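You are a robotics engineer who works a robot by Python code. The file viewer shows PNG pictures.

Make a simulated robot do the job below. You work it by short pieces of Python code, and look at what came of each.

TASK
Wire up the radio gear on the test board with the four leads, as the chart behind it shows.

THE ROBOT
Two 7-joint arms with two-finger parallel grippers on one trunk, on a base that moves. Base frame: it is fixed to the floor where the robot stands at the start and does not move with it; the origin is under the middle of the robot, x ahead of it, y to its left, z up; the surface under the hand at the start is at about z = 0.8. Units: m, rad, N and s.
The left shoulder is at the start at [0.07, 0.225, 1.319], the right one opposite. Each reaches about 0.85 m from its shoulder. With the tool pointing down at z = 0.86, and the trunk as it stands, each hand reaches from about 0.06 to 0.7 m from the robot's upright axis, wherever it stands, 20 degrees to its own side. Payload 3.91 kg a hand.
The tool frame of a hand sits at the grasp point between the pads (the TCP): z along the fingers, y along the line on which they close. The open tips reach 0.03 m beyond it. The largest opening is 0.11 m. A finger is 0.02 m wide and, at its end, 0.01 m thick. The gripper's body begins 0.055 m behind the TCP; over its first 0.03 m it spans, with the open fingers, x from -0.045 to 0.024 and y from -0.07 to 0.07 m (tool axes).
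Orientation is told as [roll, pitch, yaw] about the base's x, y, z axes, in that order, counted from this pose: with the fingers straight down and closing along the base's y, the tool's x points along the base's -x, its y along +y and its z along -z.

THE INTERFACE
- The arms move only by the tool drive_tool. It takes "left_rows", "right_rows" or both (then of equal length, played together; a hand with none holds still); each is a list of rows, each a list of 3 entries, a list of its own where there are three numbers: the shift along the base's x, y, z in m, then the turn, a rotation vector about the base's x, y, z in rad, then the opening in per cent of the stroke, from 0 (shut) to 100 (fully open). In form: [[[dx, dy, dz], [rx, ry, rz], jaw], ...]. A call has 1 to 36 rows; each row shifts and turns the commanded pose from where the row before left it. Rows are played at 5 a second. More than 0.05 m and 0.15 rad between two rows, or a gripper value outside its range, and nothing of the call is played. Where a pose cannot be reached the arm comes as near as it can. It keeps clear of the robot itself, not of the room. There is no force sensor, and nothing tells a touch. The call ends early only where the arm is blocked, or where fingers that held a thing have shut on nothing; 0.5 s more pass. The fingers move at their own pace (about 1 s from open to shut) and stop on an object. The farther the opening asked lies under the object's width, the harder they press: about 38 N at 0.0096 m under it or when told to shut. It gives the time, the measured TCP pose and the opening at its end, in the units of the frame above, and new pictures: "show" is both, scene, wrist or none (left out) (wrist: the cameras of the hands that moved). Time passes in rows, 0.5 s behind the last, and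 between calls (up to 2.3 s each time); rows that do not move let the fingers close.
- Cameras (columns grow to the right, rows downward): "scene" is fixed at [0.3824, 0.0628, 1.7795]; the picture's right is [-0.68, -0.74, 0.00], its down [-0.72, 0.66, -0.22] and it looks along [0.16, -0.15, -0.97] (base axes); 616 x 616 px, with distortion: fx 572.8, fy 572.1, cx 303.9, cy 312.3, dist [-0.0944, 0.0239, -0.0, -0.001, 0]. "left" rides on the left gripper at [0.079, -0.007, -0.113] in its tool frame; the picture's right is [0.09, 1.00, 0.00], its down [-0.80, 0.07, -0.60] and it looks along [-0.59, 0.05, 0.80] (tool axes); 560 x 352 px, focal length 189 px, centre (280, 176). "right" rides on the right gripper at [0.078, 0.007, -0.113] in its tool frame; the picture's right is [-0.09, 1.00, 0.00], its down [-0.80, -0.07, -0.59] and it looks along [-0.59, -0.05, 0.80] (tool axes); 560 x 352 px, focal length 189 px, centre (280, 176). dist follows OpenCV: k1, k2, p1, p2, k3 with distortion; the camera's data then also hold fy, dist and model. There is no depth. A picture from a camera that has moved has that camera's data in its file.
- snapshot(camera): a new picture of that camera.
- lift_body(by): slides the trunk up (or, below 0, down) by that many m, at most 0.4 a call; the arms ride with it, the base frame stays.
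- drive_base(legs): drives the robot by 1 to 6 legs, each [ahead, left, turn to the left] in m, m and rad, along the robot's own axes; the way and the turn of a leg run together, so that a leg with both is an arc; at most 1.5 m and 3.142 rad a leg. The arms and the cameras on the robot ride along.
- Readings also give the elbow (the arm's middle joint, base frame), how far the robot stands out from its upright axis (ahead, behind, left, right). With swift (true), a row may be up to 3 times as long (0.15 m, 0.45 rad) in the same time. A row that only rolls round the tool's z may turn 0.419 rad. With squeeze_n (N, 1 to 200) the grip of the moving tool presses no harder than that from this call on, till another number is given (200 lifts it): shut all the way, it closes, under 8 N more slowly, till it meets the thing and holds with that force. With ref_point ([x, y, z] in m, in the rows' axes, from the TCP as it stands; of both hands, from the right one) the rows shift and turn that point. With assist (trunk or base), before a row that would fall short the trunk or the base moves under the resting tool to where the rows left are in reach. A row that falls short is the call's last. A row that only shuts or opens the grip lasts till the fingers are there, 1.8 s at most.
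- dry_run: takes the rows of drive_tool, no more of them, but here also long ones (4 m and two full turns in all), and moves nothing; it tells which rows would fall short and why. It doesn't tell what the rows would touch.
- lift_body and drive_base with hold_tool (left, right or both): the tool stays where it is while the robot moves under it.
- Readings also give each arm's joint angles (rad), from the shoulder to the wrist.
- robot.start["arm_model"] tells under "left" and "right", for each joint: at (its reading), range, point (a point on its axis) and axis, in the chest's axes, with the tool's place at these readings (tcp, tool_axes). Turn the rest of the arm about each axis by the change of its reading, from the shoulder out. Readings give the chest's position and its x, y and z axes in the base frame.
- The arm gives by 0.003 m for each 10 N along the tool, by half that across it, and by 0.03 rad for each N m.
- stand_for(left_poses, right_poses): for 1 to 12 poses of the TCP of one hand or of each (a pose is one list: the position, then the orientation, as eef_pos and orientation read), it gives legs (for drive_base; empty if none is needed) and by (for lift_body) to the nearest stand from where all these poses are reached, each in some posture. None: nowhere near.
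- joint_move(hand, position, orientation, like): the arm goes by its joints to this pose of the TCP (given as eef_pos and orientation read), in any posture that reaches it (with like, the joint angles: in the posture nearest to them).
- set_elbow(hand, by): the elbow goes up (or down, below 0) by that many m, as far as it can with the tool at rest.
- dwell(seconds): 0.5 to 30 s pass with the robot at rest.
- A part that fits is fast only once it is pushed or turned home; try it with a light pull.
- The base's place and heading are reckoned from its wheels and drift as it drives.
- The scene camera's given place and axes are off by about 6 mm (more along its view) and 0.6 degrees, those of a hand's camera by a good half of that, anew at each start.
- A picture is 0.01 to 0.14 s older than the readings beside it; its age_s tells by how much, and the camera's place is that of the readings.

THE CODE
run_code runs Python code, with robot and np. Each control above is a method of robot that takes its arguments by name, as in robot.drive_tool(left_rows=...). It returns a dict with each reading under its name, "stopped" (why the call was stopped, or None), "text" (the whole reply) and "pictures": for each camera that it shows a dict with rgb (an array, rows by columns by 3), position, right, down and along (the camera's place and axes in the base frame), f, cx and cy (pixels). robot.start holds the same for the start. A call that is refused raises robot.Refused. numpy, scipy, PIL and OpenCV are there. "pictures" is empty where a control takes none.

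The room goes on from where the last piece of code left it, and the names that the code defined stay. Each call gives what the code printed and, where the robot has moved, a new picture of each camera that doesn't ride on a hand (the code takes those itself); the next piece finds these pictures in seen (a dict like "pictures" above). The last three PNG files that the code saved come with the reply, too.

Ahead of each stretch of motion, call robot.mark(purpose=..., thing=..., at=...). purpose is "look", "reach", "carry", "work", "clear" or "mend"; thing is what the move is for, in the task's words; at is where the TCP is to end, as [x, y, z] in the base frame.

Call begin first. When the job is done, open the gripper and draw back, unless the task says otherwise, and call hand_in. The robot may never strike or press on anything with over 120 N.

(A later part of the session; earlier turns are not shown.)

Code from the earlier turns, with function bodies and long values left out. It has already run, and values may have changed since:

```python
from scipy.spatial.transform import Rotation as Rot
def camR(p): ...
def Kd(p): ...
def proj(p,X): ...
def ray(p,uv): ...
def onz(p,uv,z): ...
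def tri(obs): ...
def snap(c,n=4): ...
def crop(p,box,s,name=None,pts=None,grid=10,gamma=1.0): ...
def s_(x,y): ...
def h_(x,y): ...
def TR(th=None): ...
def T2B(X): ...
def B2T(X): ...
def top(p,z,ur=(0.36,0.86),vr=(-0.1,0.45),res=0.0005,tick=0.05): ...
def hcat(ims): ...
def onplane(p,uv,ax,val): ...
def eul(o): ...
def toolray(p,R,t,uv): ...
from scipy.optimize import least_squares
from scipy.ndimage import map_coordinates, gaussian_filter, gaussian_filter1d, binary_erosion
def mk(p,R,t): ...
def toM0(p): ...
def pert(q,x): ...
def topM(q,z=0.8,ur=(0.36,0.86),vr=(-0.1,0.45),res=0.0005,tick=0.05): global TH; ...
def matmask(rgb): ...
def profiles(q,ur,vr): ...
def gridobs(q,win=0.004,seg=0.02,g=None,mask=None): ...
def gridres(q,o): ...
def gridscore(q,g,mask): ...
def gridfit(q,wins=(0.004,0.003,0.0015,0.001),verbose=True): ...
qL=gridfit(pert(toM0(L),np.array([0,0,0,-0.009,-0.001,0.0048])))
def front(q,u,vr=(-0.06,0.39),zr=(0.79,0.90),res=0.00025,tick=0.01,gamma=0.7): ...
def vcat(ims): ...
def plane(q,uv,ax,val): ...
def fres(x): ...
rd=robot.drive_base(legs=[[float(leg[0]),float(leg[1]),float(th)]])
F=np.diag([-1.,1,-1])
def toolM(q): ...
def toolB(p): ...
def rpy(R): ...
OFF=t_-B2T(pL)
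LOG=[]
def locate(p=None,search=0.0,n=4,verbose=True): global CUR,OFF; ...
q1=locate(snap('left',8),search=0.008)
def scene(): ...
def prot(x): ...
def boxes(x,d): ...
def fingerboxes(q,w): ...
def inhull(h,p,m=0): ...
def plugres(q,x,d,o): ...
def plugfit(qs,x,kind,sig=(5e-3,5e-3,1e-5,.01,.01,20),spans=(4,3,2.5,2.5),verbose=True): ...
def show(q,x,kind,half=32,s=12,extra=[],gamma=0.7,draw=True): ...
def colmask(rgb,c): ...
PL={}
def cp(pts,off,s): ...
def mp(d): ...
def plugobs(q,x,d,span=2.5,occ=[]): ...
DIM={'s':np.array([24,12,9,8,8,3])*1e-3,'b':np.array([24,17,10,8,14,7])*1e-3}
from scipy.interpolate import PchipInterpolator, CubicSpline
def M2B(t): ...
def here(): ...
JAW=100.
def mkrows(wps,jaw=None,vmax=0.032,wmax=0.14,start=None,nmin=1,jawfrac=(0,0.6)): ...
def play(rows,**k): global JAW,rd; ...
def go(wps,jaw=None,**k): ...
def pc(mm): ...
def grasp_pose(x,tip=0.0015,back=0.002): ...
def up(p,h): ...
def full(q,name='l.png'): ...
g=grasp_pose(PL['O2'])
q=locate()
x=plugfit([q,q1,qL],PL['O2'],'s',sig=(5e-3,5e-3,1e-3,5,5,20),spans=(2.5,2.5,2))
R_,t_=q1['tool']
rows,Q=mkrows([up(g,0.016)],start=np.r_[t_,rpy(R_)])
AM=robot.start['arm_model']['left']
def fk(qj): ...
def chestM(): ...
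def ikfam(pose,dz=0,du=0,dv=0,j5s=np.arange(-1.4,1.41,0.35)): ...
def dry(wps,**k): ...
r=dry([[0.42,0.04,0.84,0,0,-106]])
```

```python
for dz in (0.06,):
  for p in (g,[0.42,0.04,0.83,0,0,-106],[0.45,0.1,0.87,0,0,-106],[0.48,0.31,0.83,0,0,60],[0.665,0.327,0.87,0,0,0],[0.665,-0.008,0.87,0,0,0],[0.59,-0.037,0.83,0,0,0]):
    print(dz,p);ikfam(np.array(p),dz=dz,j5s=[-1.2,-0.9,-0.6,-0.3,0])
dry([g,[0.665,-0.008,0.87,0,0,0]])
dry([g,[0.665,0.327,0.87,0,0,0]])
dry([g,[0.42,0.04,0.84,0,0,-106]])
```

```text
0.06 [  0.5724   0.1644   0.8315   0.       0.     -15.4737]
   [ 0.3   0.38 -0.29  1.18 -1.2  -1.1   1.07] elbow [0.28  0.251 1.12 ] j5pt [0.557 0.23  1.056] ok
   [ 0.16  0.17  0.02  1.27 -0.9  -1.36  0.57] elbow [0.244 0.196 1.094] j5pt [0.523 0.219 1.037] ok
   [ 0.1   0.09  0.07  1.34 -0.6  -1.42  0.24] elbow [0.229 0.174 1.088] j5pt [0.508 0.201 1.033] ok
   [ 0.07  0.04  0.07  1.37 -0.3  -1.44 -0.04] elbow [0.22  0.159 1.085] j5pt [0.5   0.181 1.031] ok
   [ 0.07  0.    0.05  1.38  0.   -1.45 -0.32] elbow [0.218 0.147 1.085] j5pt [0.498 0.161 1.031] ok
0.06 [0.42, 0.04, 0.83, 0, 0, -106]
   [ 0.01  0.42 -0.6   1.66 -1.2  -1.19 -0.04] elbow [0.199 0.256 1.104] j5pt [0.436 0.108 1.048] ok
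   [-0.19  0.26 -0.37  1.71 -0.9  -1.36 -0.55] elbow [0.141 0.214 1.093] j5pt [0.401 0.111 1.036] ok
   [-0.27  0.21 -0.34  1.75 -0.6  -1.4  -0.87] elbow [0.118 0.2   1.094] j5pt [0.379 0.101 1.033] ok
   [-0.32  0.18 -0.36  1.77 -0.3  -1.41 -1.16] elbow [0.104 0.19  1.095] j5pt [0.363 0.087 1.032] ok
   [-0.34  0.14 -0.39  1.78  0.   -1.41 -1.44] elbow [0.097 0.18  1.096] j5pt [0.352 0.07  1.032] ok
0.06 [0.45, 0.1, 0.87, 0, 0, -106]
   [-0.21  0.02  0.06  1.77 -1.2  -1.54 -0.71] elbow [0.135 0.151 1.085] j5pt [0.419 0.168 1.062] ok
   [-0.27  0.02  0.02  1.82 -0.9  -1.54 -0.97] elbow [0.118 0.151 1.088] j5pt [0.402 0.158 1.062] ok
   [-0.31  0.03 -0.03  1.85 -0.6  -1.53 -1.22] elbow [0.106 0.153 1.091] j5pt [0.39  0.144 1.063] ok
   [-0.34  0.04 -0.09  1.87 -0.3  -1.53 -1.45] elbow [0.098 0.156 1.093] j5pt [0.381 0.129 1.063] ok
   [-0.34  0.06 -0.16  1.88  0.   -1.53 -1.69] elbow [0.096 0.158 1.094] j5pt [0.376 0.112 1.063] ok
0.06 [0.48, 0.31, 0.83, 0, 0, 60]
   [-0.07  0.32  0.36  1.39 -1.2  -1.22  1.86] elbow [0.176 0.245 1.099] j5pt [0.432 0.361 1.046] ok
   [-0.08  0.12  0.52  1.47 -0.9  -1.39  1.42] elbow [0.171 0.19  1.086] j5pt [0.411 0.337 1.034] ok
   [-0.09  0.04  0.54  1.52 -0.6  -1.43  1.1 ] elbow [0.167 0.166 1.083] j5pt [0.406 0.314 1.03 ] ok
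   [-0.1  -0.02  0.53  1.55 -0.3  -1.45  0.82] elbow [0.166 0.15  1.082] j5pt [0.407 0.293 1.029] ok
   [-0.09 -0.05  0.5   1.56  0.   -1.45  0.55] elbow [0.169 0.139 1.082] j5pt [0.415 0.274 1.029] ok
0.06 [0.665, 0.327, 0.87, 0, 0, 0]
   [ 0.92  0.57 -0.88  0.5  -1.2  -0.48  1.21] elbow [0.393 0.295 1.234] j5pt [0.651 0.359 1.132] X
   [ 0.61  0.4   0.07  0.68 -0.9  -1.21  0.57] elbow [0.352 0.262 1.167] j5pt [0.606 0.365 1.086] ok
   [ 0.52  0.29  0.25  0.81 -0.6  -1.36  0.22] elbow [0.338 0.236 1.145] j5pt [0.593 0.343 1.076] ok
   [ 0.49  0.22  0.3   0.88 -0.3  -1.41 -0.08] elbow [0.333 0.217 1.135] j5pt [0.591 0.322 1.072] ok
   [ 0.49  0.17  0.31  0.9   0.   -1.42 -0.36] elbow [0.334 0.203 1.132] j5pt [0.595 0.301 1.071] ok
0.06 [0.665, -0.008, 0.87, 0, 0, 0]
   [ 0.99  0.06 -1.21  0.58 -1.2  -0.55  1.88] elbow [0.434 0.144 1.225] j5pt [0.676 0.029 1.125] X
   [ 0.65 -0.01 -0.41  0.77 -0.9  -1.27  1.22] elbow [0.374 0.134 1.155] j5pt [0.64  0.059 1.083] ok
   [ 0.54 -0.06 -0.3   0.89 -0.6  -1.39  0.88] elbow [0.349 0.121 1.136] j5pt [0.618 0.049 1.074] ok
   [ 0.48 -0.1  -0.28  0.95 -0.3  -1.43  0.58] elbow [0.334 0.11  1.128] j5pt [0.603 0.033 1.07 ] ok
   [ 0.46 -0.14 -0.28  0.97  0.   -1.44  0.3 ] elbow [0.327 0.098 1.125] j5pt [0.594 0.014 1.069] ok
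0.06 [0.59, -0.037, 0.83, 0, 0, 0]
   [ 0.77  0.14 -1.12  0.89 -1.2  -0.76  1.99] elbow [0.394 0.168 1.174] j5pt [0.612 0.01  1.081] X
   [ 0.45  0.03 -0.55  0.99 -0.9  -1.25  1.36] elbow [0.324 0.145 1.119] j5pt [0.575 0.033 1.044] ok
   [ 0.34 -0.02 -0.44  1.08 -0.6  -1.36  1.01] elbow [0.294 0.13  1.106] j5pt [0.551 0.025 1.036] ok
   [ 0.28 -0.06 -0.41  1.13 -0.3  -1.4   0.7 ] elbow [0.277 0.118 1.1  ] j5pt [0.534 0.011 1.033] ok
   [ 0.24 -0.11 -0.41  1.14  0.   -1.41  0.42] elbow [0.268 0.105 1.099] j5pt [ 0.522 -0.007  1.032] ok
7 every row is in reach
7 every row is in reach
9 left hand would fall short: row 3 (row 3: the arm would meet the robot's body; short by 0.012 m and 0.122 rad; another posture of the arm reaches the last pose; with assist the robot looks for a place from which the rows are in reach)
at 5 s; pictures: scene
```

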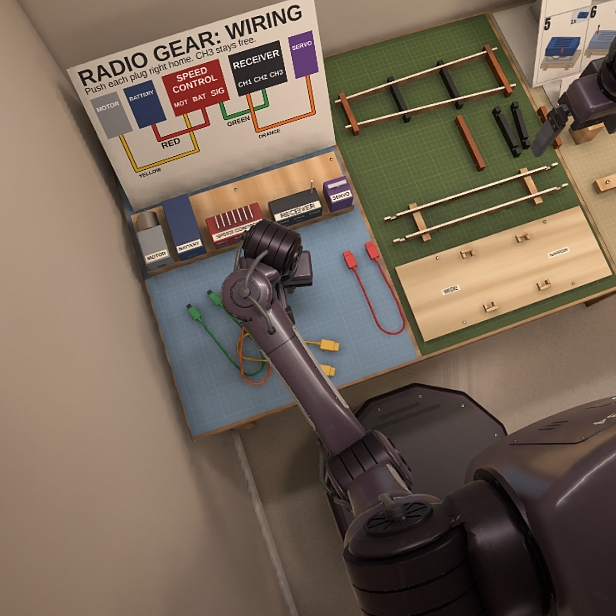

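```python
def play(rows,**k):
    global JAW,rd
    for i in range(0,len(rows),36):
        rd=robot.drive_tool(left_rows=rows[i:i+36],**k);JAW=rows[min(i+35,len(rows)-1)][2]
        if rd['stopped'] or 'out of reach' in rd['text']: print('STOPPED',rd['text']);raise RuntimeError('short')
    stat(len(rows));return rd
def stat(n=0):
    Rc,tc=chestM();P=fk(rd['left_joint angles'])[2]@Rc.T+tc
    print('rows',n,'t',rd['time_s'],'M~',((B2T(rd['left_eef_pos'])+OFF)*1e3).round(1),'w',rd['left_width'],'elbow',P[3].round(3),'j5pt',P[4].round(3),'q',rd['left_joint angles'],'chest',rd['chest position'][2])
rd=robot.lift_body(by=0.06,hold_tool='left');print(rd['text']);stat()
q2=q
q=locate();q['w']=rd['left_width']
dry([g,[0.5,0.12,0.865,0,0,-60],[0.42,0.04,0.84,0,0,-106],[0.586,0.206,0.85,0,0,-22],[0.48,0.31,0.83,0,0,60]])
dry([g,[0.665,-0.008,0.87,0,0,0]])
dry([g,[0.665,0.327,0.87,0,0,0]])
```

```text
time_s: 7.1
left_eef_pos: [0.5953, -0.0866, 0.8473]
left_orientation: [0.001, -0.001, -0.641]
left_width: 0.03
left_joint angles: [0.155, 0.11, 0.054, 1.342, -0.946, -1.449, 0.639]
left_elbow: [0.3014, 0.0746, 1.0851]
right_eef_pos: [0.4197, -0.5001, 1.1705]
right_orientation: [0.001, 0.003, -0.408]
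right_width: 0.1101
right_joint angles: [-0.714, 2.553, 0.604, 1.922, -0.96, 0.506, 2.719]
right_elbow: [0.151, -0.5614, 1.5591]
trunk travel left (down, up): [-0.874, 0.066]
robot x, y, heading: [0.0724, -0.1068, -0.402]
stands out: [0.522, 0.265, 0.336, 0.461]
chest position: [0.0801, -0.1091, 1.377]
chest axes: [[0.9184, -0.3956, -0.0037], [0.3956, 0.9184, 0.0003], [0.0033, -0.0017, 1.0]]
rows 0 t 7.1 M~ [578.8 146.5 850.5] w 0.03 elbow [0.245 0.181 1.089] j5pt [0.527 0.206 1.05 ] q [0.155, 0.11, 0.054, 1.342, -0.946, -1.449, 0.639] chest 1.377
n 400 sd px 0.149 inl 0.95 dpos mm [0.0992 0.5838 0.162 ] drot deg [-0.0328  0.1019 -0.2026] sig mm [0.0629 0.0496 0.0272]
tool M [577.96 147.2  850.4 ] rpy [ -0.06   0.01 -13.21] | read rpy [ -0.01  -0.08 -13.01] OFF [ -1.78 -11.22   3.2 ]
21 every row is in reach
7 every row is in reach
7 every row is in reach
at 7 s; pictures: scene
```

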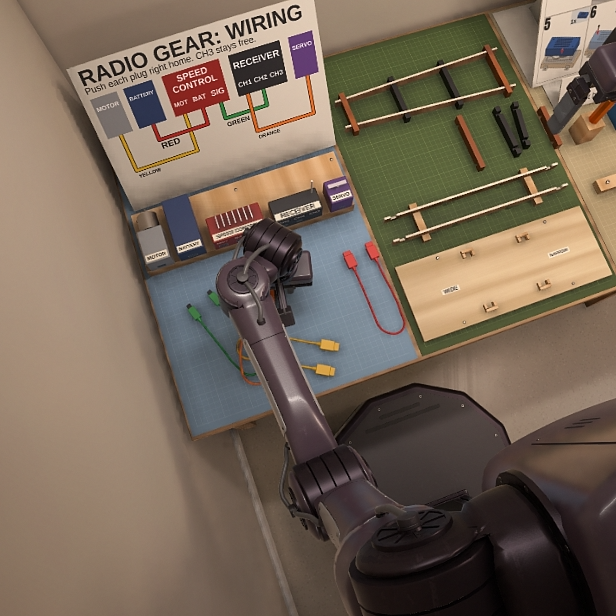

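```python
PL['O2']=x;g=grasp_pose(x)
go([up(g,0.013)],jaw=pc(26))
q=locate();q['w']=rd['left_width']
DIM['s']=np.array([24,13,9,8,8,3])*1e-3
x=plugfit([q,q1,qL],PL['O2'],'s',sig=(5e-3,5e-3,1e-3,5,5,20),spans=(2.5,2.5,2))
print(g);show(q,x,'s',half=45,s=12).save('r.png')
```

```text
rows 3 t 8.1 M~ [572.7 162.8 844.9] w 0.0269 elbow [0.24  0.19  1.089] j5pt [0.521 0.222 1.046] q [0.141, 0.136, 0.075, 1.337, -0.972, -1.422, 0.606] chest 1.377
n 378 sd px 0.154 inl 0.95 dpos mm [0.3147 0.274  0.2175] drot deg [-0.0281  0.081  -0.2582] sig mm [0.0625 0.0518 0.0265]
tool M [571.61 164.01 844.55] rpy [ -0.08   0.11 -15.23] | read rpy [ -0.04   0.04 -14.97] OFF [ -1.69 -11.35   3.31]
plug [574.33 163.99 805.51] [ -3.59   2.28 -15.44] n 212 rms 0.18 mean -0.10
[  0.5724   0.1645   0.8315   0.       0.     -15.1298]
at 8 s; pictures: scene, r.png
```

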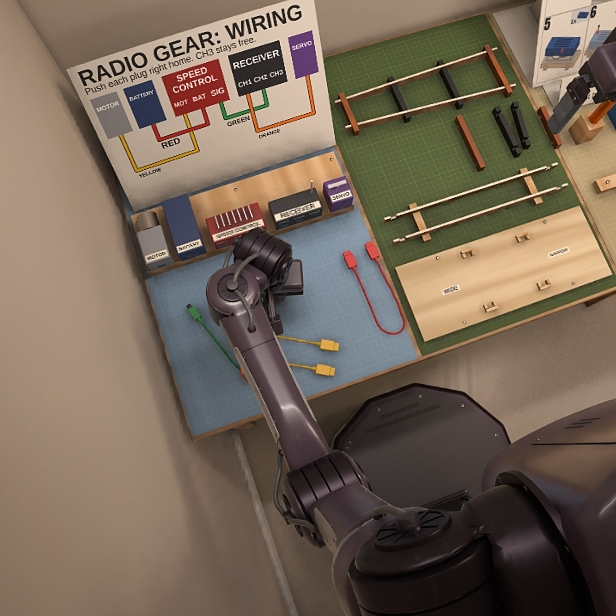

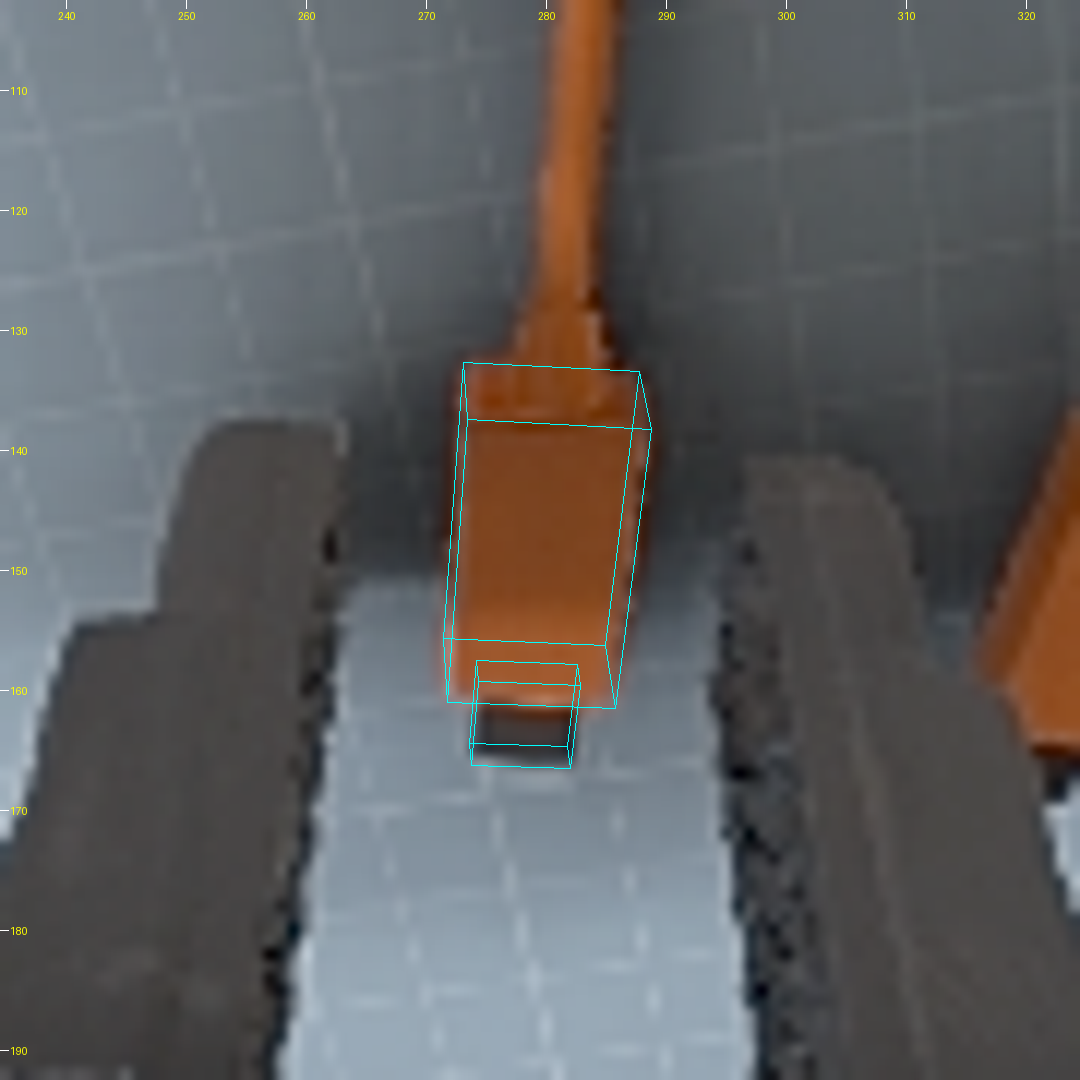

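```python
Z=[0.,0.,0.]
rows=mkrows([g],nmin=2)[0]+[[Z,Z,JAW],[Z,Z,0.]]
play(rows)
q=locate();q['w']=rd['left_width']
xg=plugfit([q],x,'s',sig=(2e-3,2e-3,2e-4,1,1,5),spans=(2.5,2.5,2))
def inhand(q,x):
    R,t=q['tool'];G=R@F;return np.r_[(x[:3]-t)@G,Rot.from_matrix(G.T@prot(x)).as_euler('xyz',degrees=True)]
def fromhand(q,h):
    R,t=q['tool'];G=R@F;return np.r_[t+G@h[:3],Rot.from_matrix(G@prot(h)).as_euler('xyz',degrees=True)]
print(inhand(q,xg))
hcat([show(q,xg,'s',half=32,s=12),show(q,xg,'s',half=32,s=12,draw=False)]).save('r.png')
```

```text
rows 4 t 9.8 M~ [572.6 164.3 832.6] w 0.0121 elbow [0.24  0.197 1.092] j5pt [0.52  0.222 1.041] q [0.145, 0.169, 0.03, 1.304, -0.929, -1.363, 0.597] chest 1.3785
n 364 sd px 0.147 inl 0.96 dpos mm [-1.4581  0.6046  0.8622] drot deg [-0.0773  0.3066 -0.203 ] sig mm [0.0521 0.0426 0.0232]
tool M [572.81 164.72 833.48] rpy [ -0.15  -0.38 -15.12] | read rpy [  0.    -0.65 -14.92] OFF [ -3.8  -11.18   3.78]
plug [574.34 164.58 805.49] [ -3.1    3.43 -13.73] n 39 rms 0.18 mean -0.07
[ 0.0013  0.0003 -0.028  -2.9369  3.802   1.402 ]
at 10 s; pictures: scene, r.png
```

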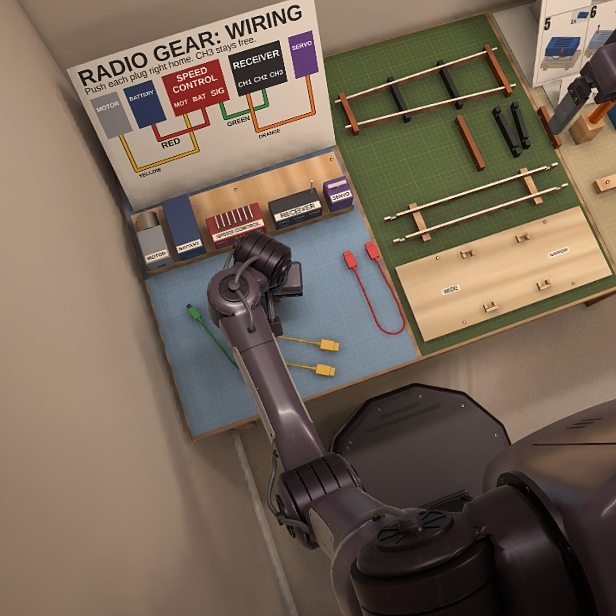

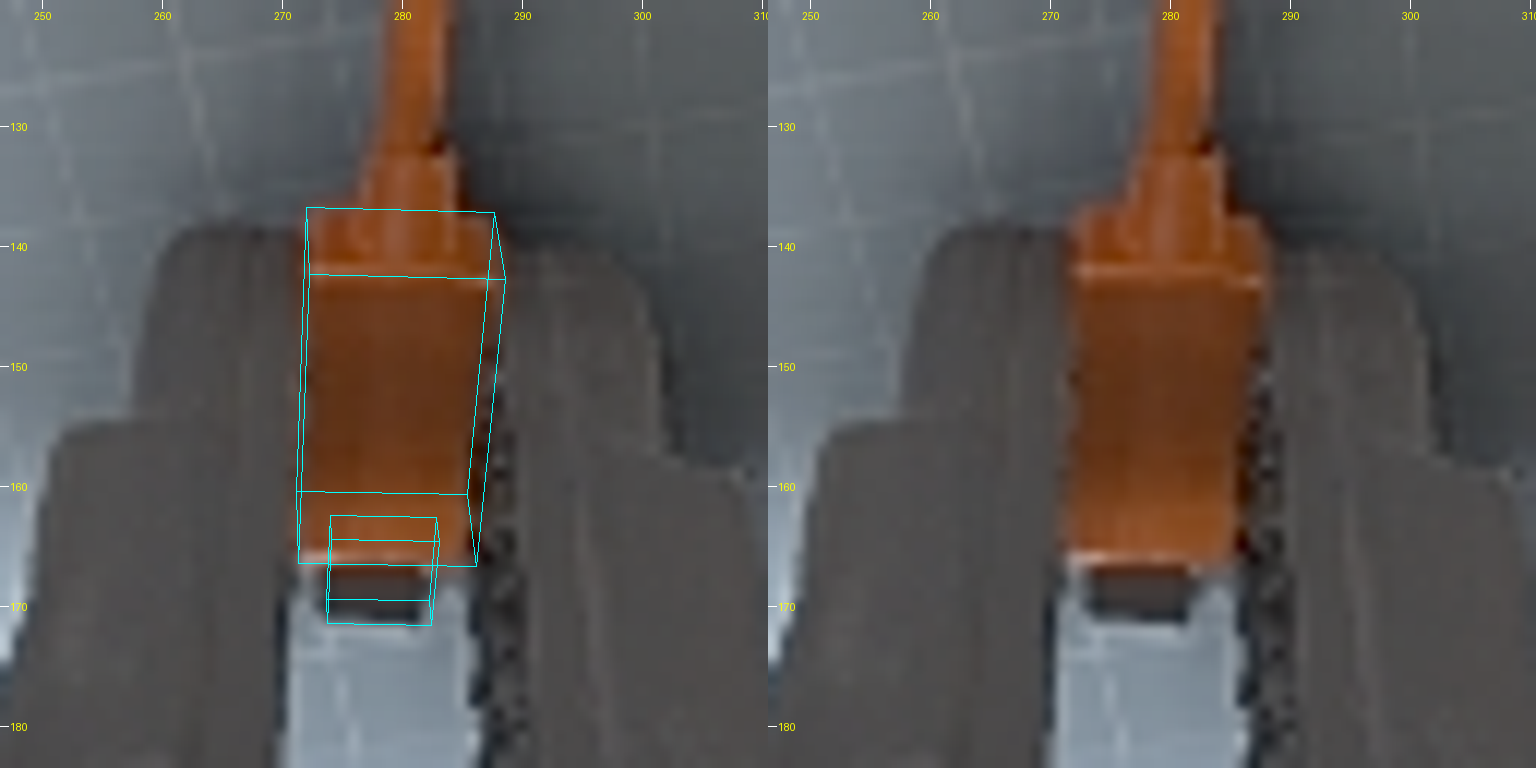

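```python
print(rd['text'])
for i in range(3):
    q=locate(n=1);q['w']=rd['left_width']
```

```text
time_s: 9.8
left_eef_pos: [0.5967, -0.0679, 0.8293]
left_orientation: [0.0, -0.007, -0.675]
left_width: 0.0121
left_joint angles: [0.145, 0.169, 0.03, 1.304, -0.929, -1.363, 0.597]
left_elbow: [0.3056, 0.0941, 1.0886]
right_eef_pos: [0.4188, -0.5006, 1.1703]
right_orientation: [0.001, 0.003, -0.408]
right_width: 0.1101
right_joint angles: [-0.714, 2.552, 0.602, 1.923, -0.962, 0.506, 2.719]
right_elbow: [0.151, -0.5614, 1.5591]
left joints allow a turn about the tool's z of: [5.236, -3.84]
trunk travel left (down, up): [-0.874, 0.066]
robot x, y, heading: [0.0724, -0.1068, -0.402]
stands out: [0.521, 0.265, 0.356, 0.462]
chest position: [0.0778, -0.1092, 1.3785]
chest axes: [[0.9184, -0.3957, -0.0031], [0.3957, 0.9184, 0.0007], [0.0026, -0.0019, 1.0]]
n 364 sd px 0.148 inl 0.95 dpos mm [0.6451 0.4263 0.3928] drot deg [-0.0774  0.3026 -0.2023] sig mm [0.0524 0.0429 0.0234]
tool M [572.8  164.72 833.48] rpy [ -0.15  -0.38 -15.12] | read rpy [  0.    -0.65 -14.92] OFF [ -3.81 -11.18   3.78]
n 362 sd px 0.154 inl 0.95 dpos mm [0.6448 0.4295 0.3949] drot deg [-0.0775  0.3017 -0.202 ] sig mm [0.0551 0.0448 0.0246]
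tool M [572.8  164.72 833.48] rpy [ -0.15  -0.38 -15.12] | read rpy [  0.    -0.65 -14.92] OFF [ -3.81 -11.18   3.78]
n 361 sd px 0.156 inl 0.95 dpos mm [0.6387 0.432  0.3904] drot deg [-0.0787  0.3    -0.2024] sig mm [0.0556 0.0453 0.0246]
tool M [572.8  164.72 833.48] rpy [ -0.15  -0.38 -15.12] | read rpy [  0.    -0.65 -14.92] OFF [ -3.81 -11.18   3.78]
at 10 s; pictures: none, as the robot has not moved
```

```python
del LOG[-2:]
def rightcam(q0=None):
    p=snap('right',6)
    if q0 is None:
        q_=toM0(p);q_=pert(q_,np.r_[0,0,0,OFF])
        g_=np.log(q_['rgb'][...,:2].astype(float).mean(2)+1);g_=np.clip(g_-gaussian_filter(g_,2),-.05,.05);mask=binary_erosion(matmask(q_['rgb']),iterations=3).astype(float)
        d=np.arange(-0.014,0.0141,0.001)
        s,a,b=max((gridscore(pert(q_,np.array([0,0,0,a,b,0])),g_,mask),a,b) for a in d for b in d);print(a,b)
        q_=pert(q_,np.array([0,0,0,a,b,0]))
    else: q_=mk(p,camR(q0),q0['position'])
    return gridfit(q_)
r1=rightcam()
R_,t_=q['tool']
fb=np.array([[.01,-.0065,.03],[-.01,-.0065,.03],[-.01,-.0165,.03],[.01,-.0165,.03]])@R_.T+t_
hcat([show(r1,xg,'s',half=32,s=12,extra=[fb]),show(r1,PL['R1'],'b',half=32,s=12)]).save('r.png')
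```

```text
0.002999999999999987 -0.0030000000000000096
n 326 sd px 0.205 inl 0.94 dpos mm [ 1.3784  3.5953 -0.7294] drot deg [-0.2088  0.0135  0.1783] sig mm [0.9147 0.5366 0.869 ]
at 10 s; pictures: r.png
```

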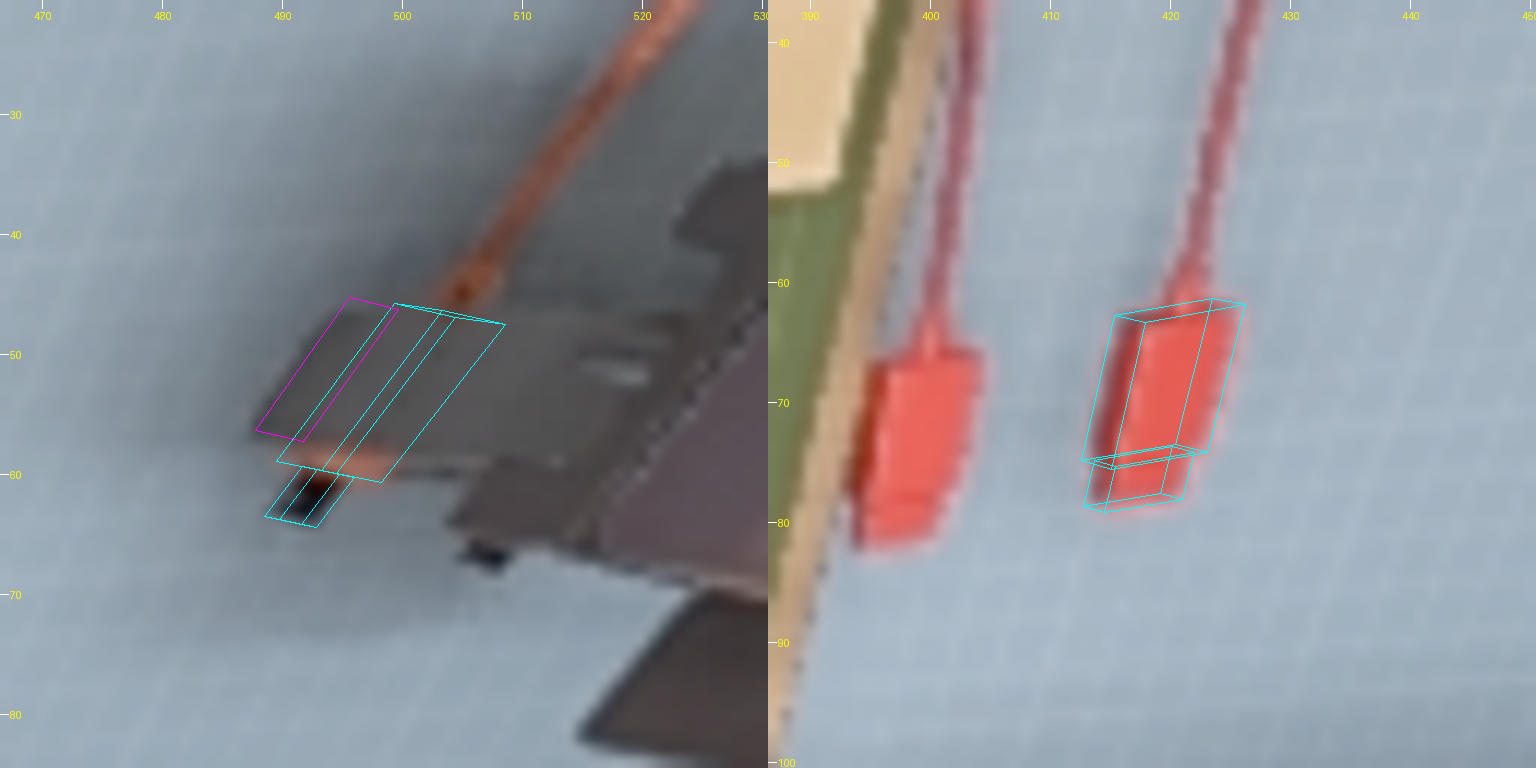

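```python
hO2=inhand(q,xg);qgO2=q
robot.mark(purpose='carry',thing='orange lead, to unhook it from the yellow lead',at=M2B([0.42,0.045,0.834]))
go([[0.568,0.148,0.853,0,0,-25],[0.545,0.112,0.86,0,0,-46],[0.505,0.083,0.86,0,0,-70]])
q=locate();q['w']=rd['left_width'];full(q)
sc=scene();topM(sc,0.804,ur=(0.36,0.72),vr=(-0.08,0.40),res=0.0004).save('s.png')
```

```text
rows 9 t 12.1 M~ [503.8  83.1 857.7] w 0.0121 elbow [0.193 0.172 1.084] j5pt [0.477 0.156 1.057] q [-0.007, 0.091, -0.068, 1.56, -1.225, -1.482, 0.066] chest 1.3789
n 338 sd px 0.140 inl 0.98 dpos mm [1.5244 1.5315 0.7281] drot deg [ 0.1264  0.2131 -0.1042] sig mm [0.0699 0.0831 0.0441]
tool M [505.77  85.31 857.89] rpy [  0.2    0.33 -70.07] | read rpy [  0.36   0.14 -69.97] OFF [-2.84 -9.45  4.23]
at 12 s; pictures: scene, l.png, s.png
```

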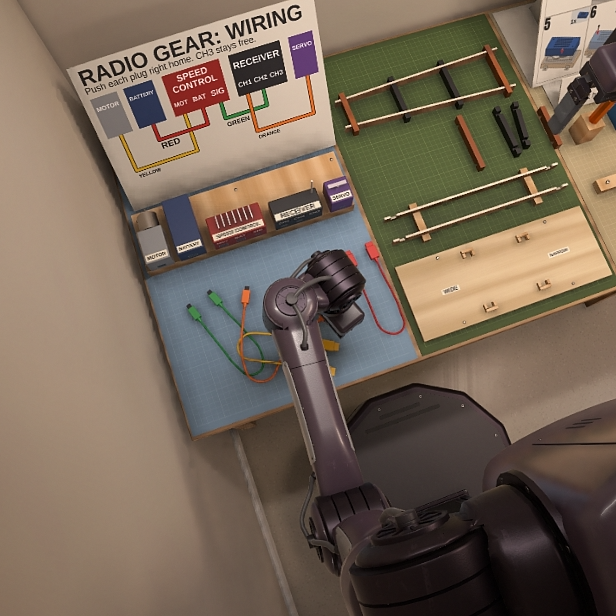

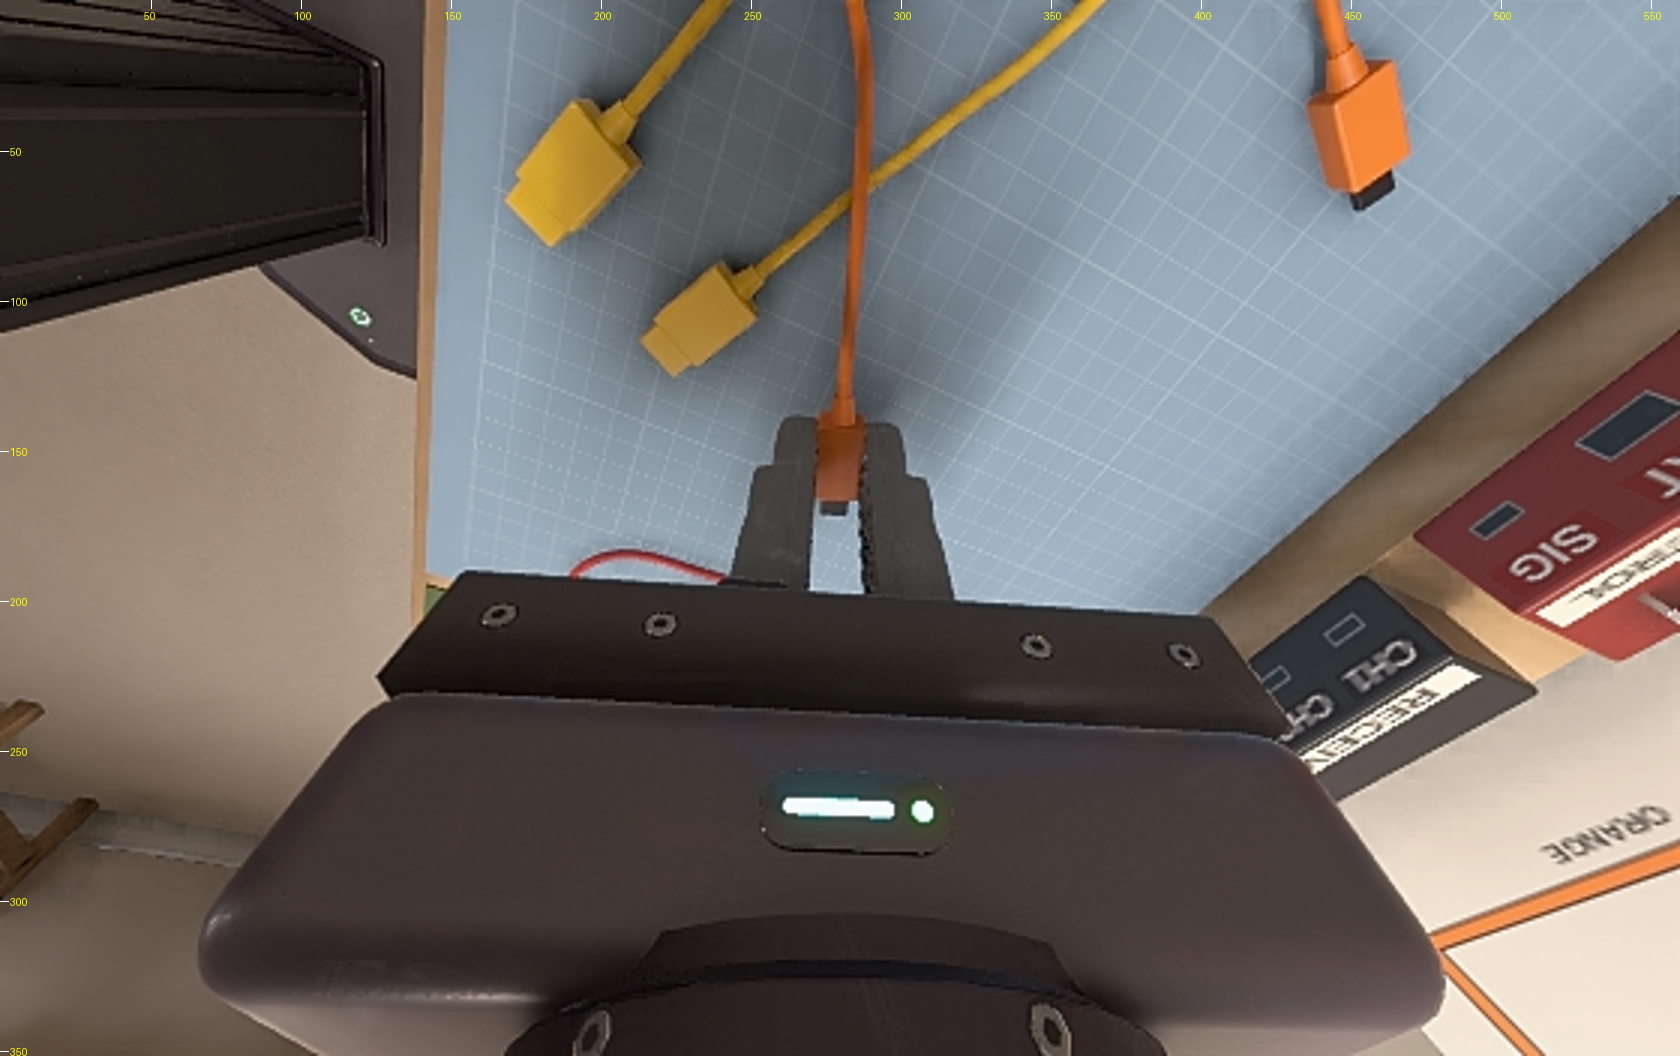

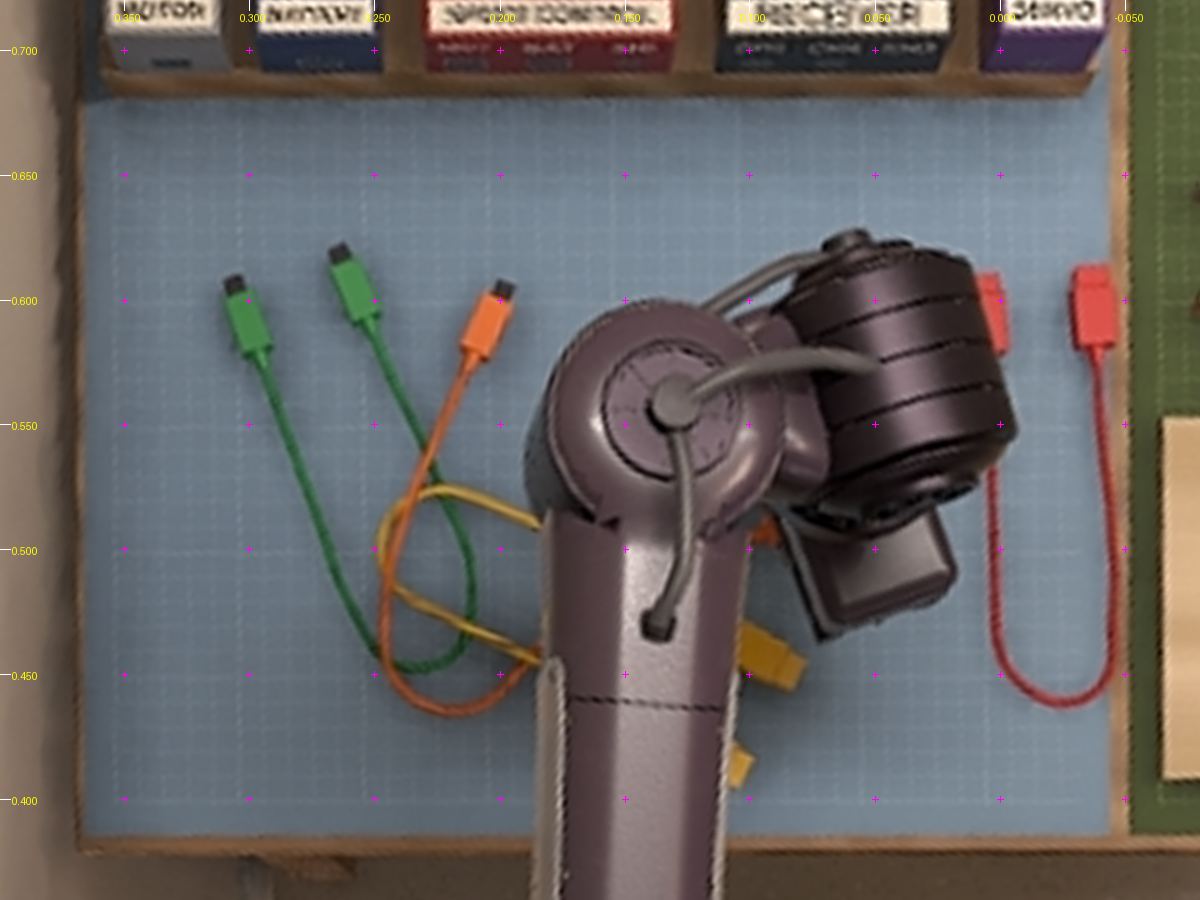

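```python
q3=q
wps=[[0.462,0.062,0.86,0,0,-93],[0.418,0.050,0.842,0,0,-113]]
dry(wps);go(wps)
q=locate();q['w']=rd['left_width'];full(q)
sc=scene();hcat([topM(sc,0.804,ur=(0.36,0.66),vr=(-0.05,0.33),res=0.0004),topM(q,0.804,ur=(0.36,0.66),vr=(0.0,0.25),res=0.0004)]).save('s.png')
```

```text
6 every row is in reach
rows 8 t 14.1 M~ [418.   50.5 843. ] w 0.0121 elbow [0.146 0.219 1.093] j5pt [0.411 0.122 1.049] q [-0.175, 0.267, -0.335, 1.74, -1.148, -1.361, -0.45] chest 1.3785
n 201 sd px 0.128 inl 0.98 dpos mm [ 2.069  -0.6583 -0.7873] drot deg [ 0.2226 -0.0311 -0.1942] sig mm [0.0737 0.0897 0.0755]
tool M [419.59  49.29 841.8 ] rpy [  -0.21   -0.06 -112.88] | read rpy [  -0.15   -0.28 -112.68] OFF [-0.96 -9.59  3.14]
at 14 s; pictures: scene, l.png, s.png
```

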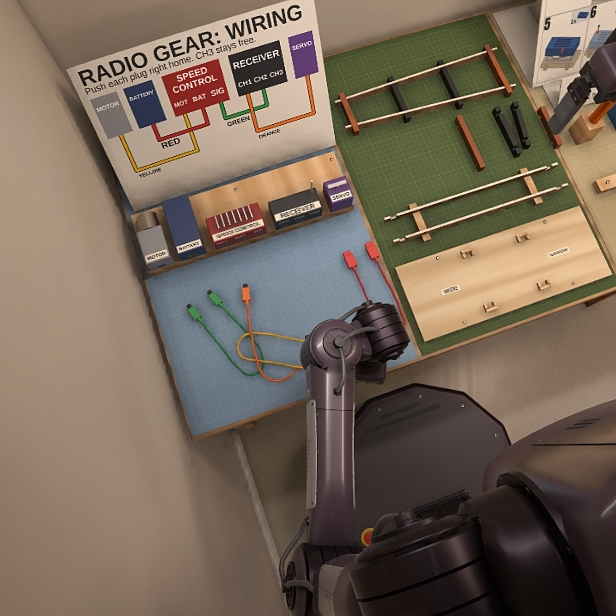

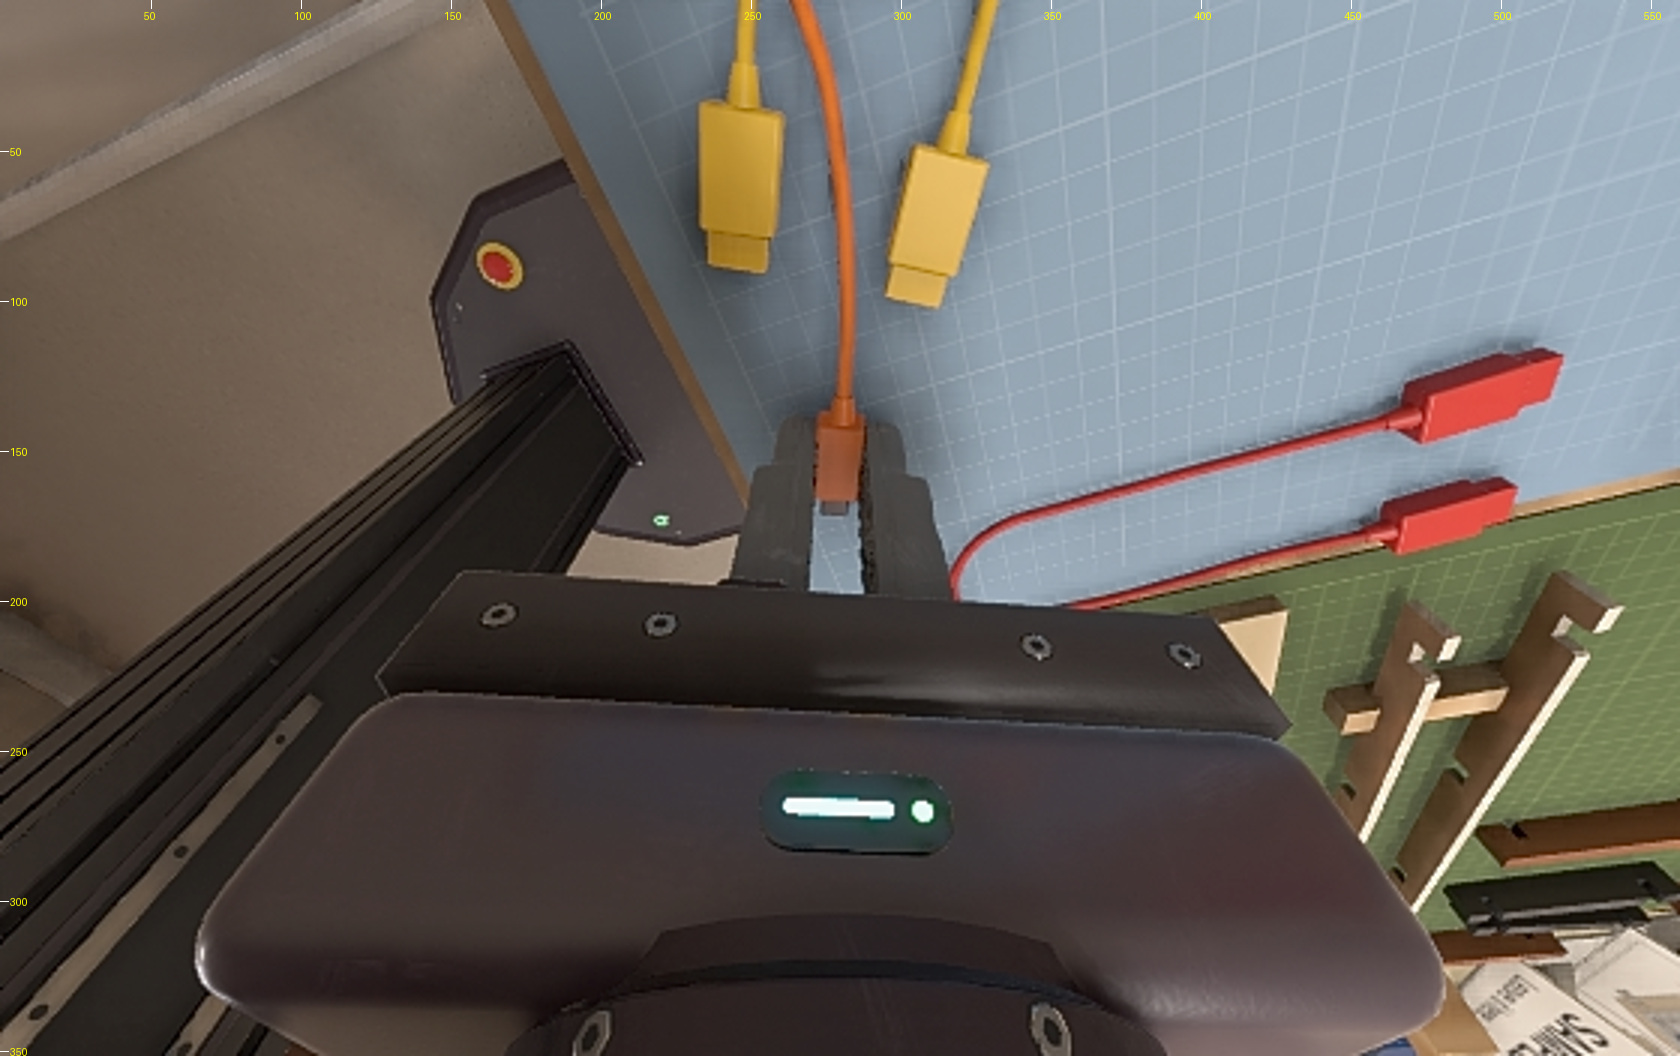

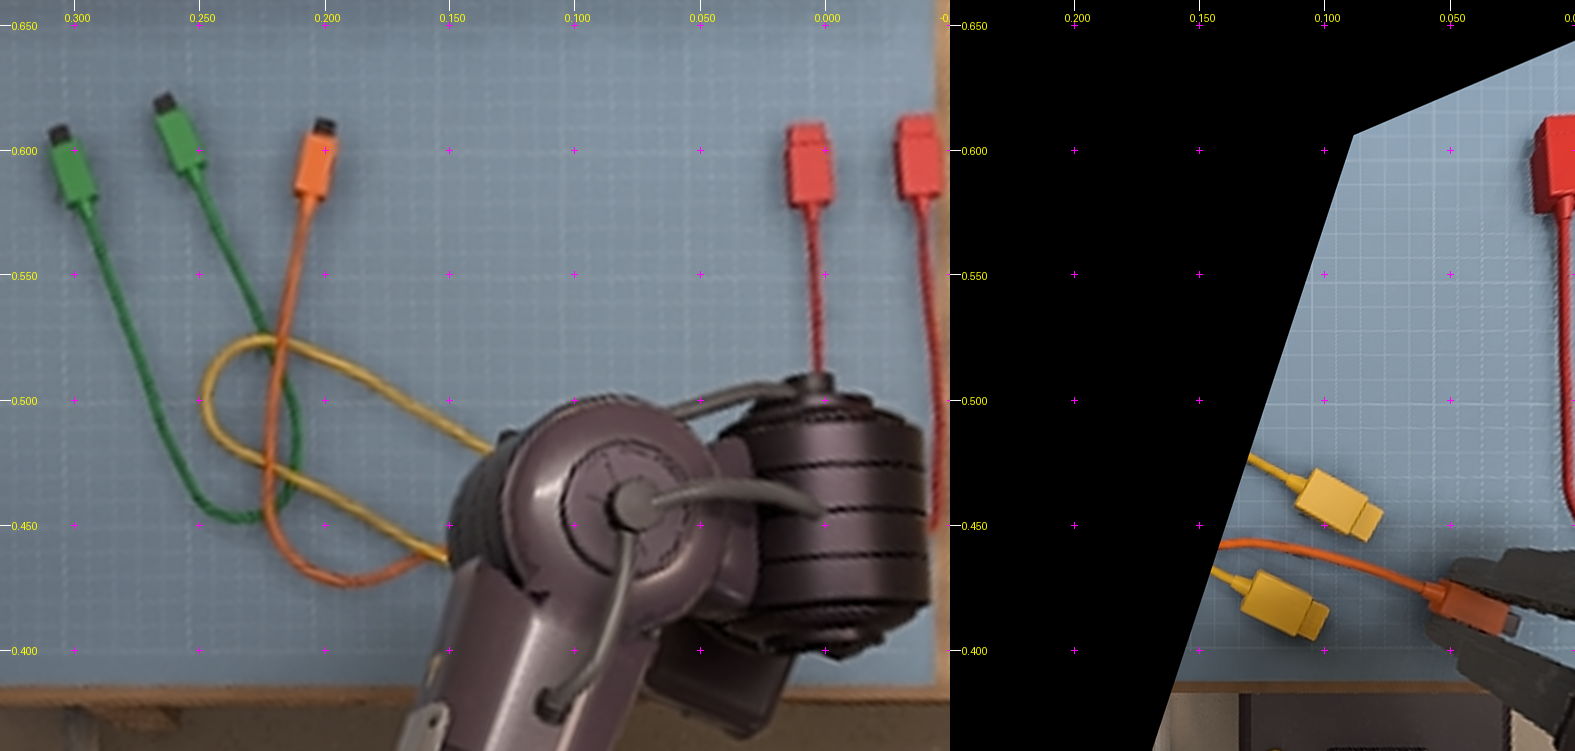

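```python
q4=q
g=np.array([0.4185,0.049,0.8333,0,0,-112])
rows=mkrows([g],nmin=2)[0]
play(rows)
qd=locate();qd['w']=rd['left_width']
robot.mark(purpose='clear',thing='orange lead, right plug',at=M2B(up(g,0.025)))
play([[Z,Z,pc(27)]]+[[a,b,pc(27)] for a,b,c in mkrows([[0.425,0.055,0.858,0,0,-108]],nmin=3)[0]])
q=locate();q['w']=rd['left_width'];full(q)
TRANS=[([0.286,-0.07,-0.251,1.386,0.033,-1.677,0.227],[0.157,-0.082,0.269,1.517,-1.033,-1.709,0.539]),
([0.157,-0.082,0.269,1.517,-1.033,-1.709,0.539],[0.155,0.11,0.054,1.342,-0.946,-1.449,0.639]),
([0.155,0.11,0.054,1.342,-0.946,-1.449,0.639],[0.141,0.136,0.075,1.337,-0.972,-1.422,0.606]),
([0.141,0.136,0.075,1.337,-0.972,-1.422,0.606],[0.145,0.169,0.03,1.304,-0.929,-1.363,0.597]),
([0.145,0.169,0.03,1.304,-0.929,-1.363,0.597],[-0.007,0.091,-0.068,1.56,-1.225,-1.482,0.066]),
([-0.007,0.091,-0.068,1.56,-1.225,-1.482,0.066],[-0.175,0.267,-0.335,1.74,-1.148,-1.361,-0.45])]
def jac(qj):
    R,t,P=fk(qj);J=np.zeros((6,7));E=np.zeros((3,7))
    for i in range(7):
        d=np.zeros(7);d[i]=1e-5;R2,t2,P2=fk(qj+d)
        J[:3,i]=(t2-t)/1e-5;J[3:,i]=Rot.from_matrix(R2@R.T).as_rotvec()/1e-5;E[:,i]=(P2[3]-P[3])/1e-5
    return R,t,J,E
def ikstep(qj,Rt,tt,Wq,we):
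    for it in range(2):
        R,t,J,E=jac(qj);e=np.r_[tt-t,Rot.from_matrix(Rt@R.T).as_rotvec()]
        Wi=np.linalg.inv(np.diag(Wq)+we*E.T@E);qj=qj+Wi@J.T@np.linalg.solve(J@Wi@J.T+1e-9*np.eye(6),e)
    return qj
def simik(a,b,Wq,we,n=15):
    Ra,ta,_=fk(a);Rb,tb,_=fk(b);rv=Rot.from_matrix(Rb@Ra.T).as_rotvec();qj=np.array(a)
    for s in np.linspace(0,1,n+1)[1:]: qj=ikstep(qj,Rot.from_rotvec(rv*s).as_matrix()@Ra,ta+(tb-ta)*s,Wq,we)
    return qj
print('true',[b[4] for a,b in TRANS])
for we in (0,100,1000,1e4,1e5): print(we,[round(simik(a,b,np.ones(7),we)[4],2) for a,b in TRANS])
for a in [TRANS[0][0]]+[b for a,b in TRANS]:
    P=fk(a)[2];o=[]
    for W_ in (P[4],P[5],P[6]):
        ax=W_-P[1];ax/=np.linalg.norm(ax);e=P[3]-P[1];e-=ax*(e@ax);dn=np.array([0,0,-1.]);dn-=ax*(dn@ax)
        o.append(np.degrees(np.arctan2(np.cross(dn,e)@ax,dn@e)))
    print('swivel',np.round(o,1))
```

```text
rows 2 t 15.0 M~ [417.6  48.1 834.2] w 0.0121 elbow [0.151 0.233 1.095] j5pt [0.41  0.123 1.043] q [-0.164, 0.318, -0.389, 1.731, -1.075, -1.316, -0.445] chest 1.3785
n 194 sd px 0.133 inl 0.97 dpos mm [0.1555 0.8814 0.7885] drot deg [ 0.0892 -0.0434 -0.1568] sig mm [0.0738 0.0865 0.0724]
tool M [418.1   49.94 833.87] rpy [   0.13   -0.02 -111.89] | read rpy [   0.13   -0.12 -111.73] OFF [-0.93 -8.47  3.79]
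rows 4 t 16.6 M~ [424.4  54.3 859.2] w 0.0267 elbow [0.136 0.191 1.088] j5pt [0.414 0.131 1.059] q [-0.216, 0.159, -0.195, 1.782, -1.243, -1.45, -0.422] chest 1.3785
n 265 sd px 0.151 inl 0.95 dpos mm [ 0.2187 -1.9676 -0.168 ] drot deg [ 0.0735  0.0692 -0.0757] sig mm [0.0842 0.1136 0.0857]
tool M [424.07  54.9  858.88] rpy [   0.09   -0.18 -108.17] | read rpy [   0.18   -0.23 -108.1 ] OFF [ -0.94 -10.26   3.55]
true [-1.033, -0.946, -0.972, -0.929, -1.225, -1.148]
0 [np.float64(-0.16), np.float64(-0.92), np.float64(-0.97), np.float64(-0.93), np.float64(-1.39), np.float64(-1.27)]
100 [np.float64(-0.18), np.float64(-0.89), np.float64(-0.96), np.float64(-0.91), np.float64(-1.44), np.float64(-1.24)]
1000 [np.float64(-0.47), np.float64(-0.82), np.float64(-0.95), np.float64(-0.87), np.float64(-1.46), np.float64(-1.2)]
10000.0 [np.float64(-1.06), np.float64(-0.78), np.float64(-0.94), np.float64(-0.86), np.float64(-1.46), np.float64(-1.19)]
100000.0 [np.float64(1.31), np.float64(-0.77), np.float64(-0.94), np.float64(-0.86), np.float64(-1.46), np.float64(-1.19)]
swivel [0.4 0.2 0.2]
swivel [-9.1 -5.6 -6.2]
swivel [ 7.8 10.7 11.9]
swivel [ 9.7 12.5 13.9]
swivel [12.9 15.6 17.4]
swivel [7.5 8.2 8.9]
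swivel [19.1 14.2 15.2]
at 17 s; pictures: scene, l.png
```

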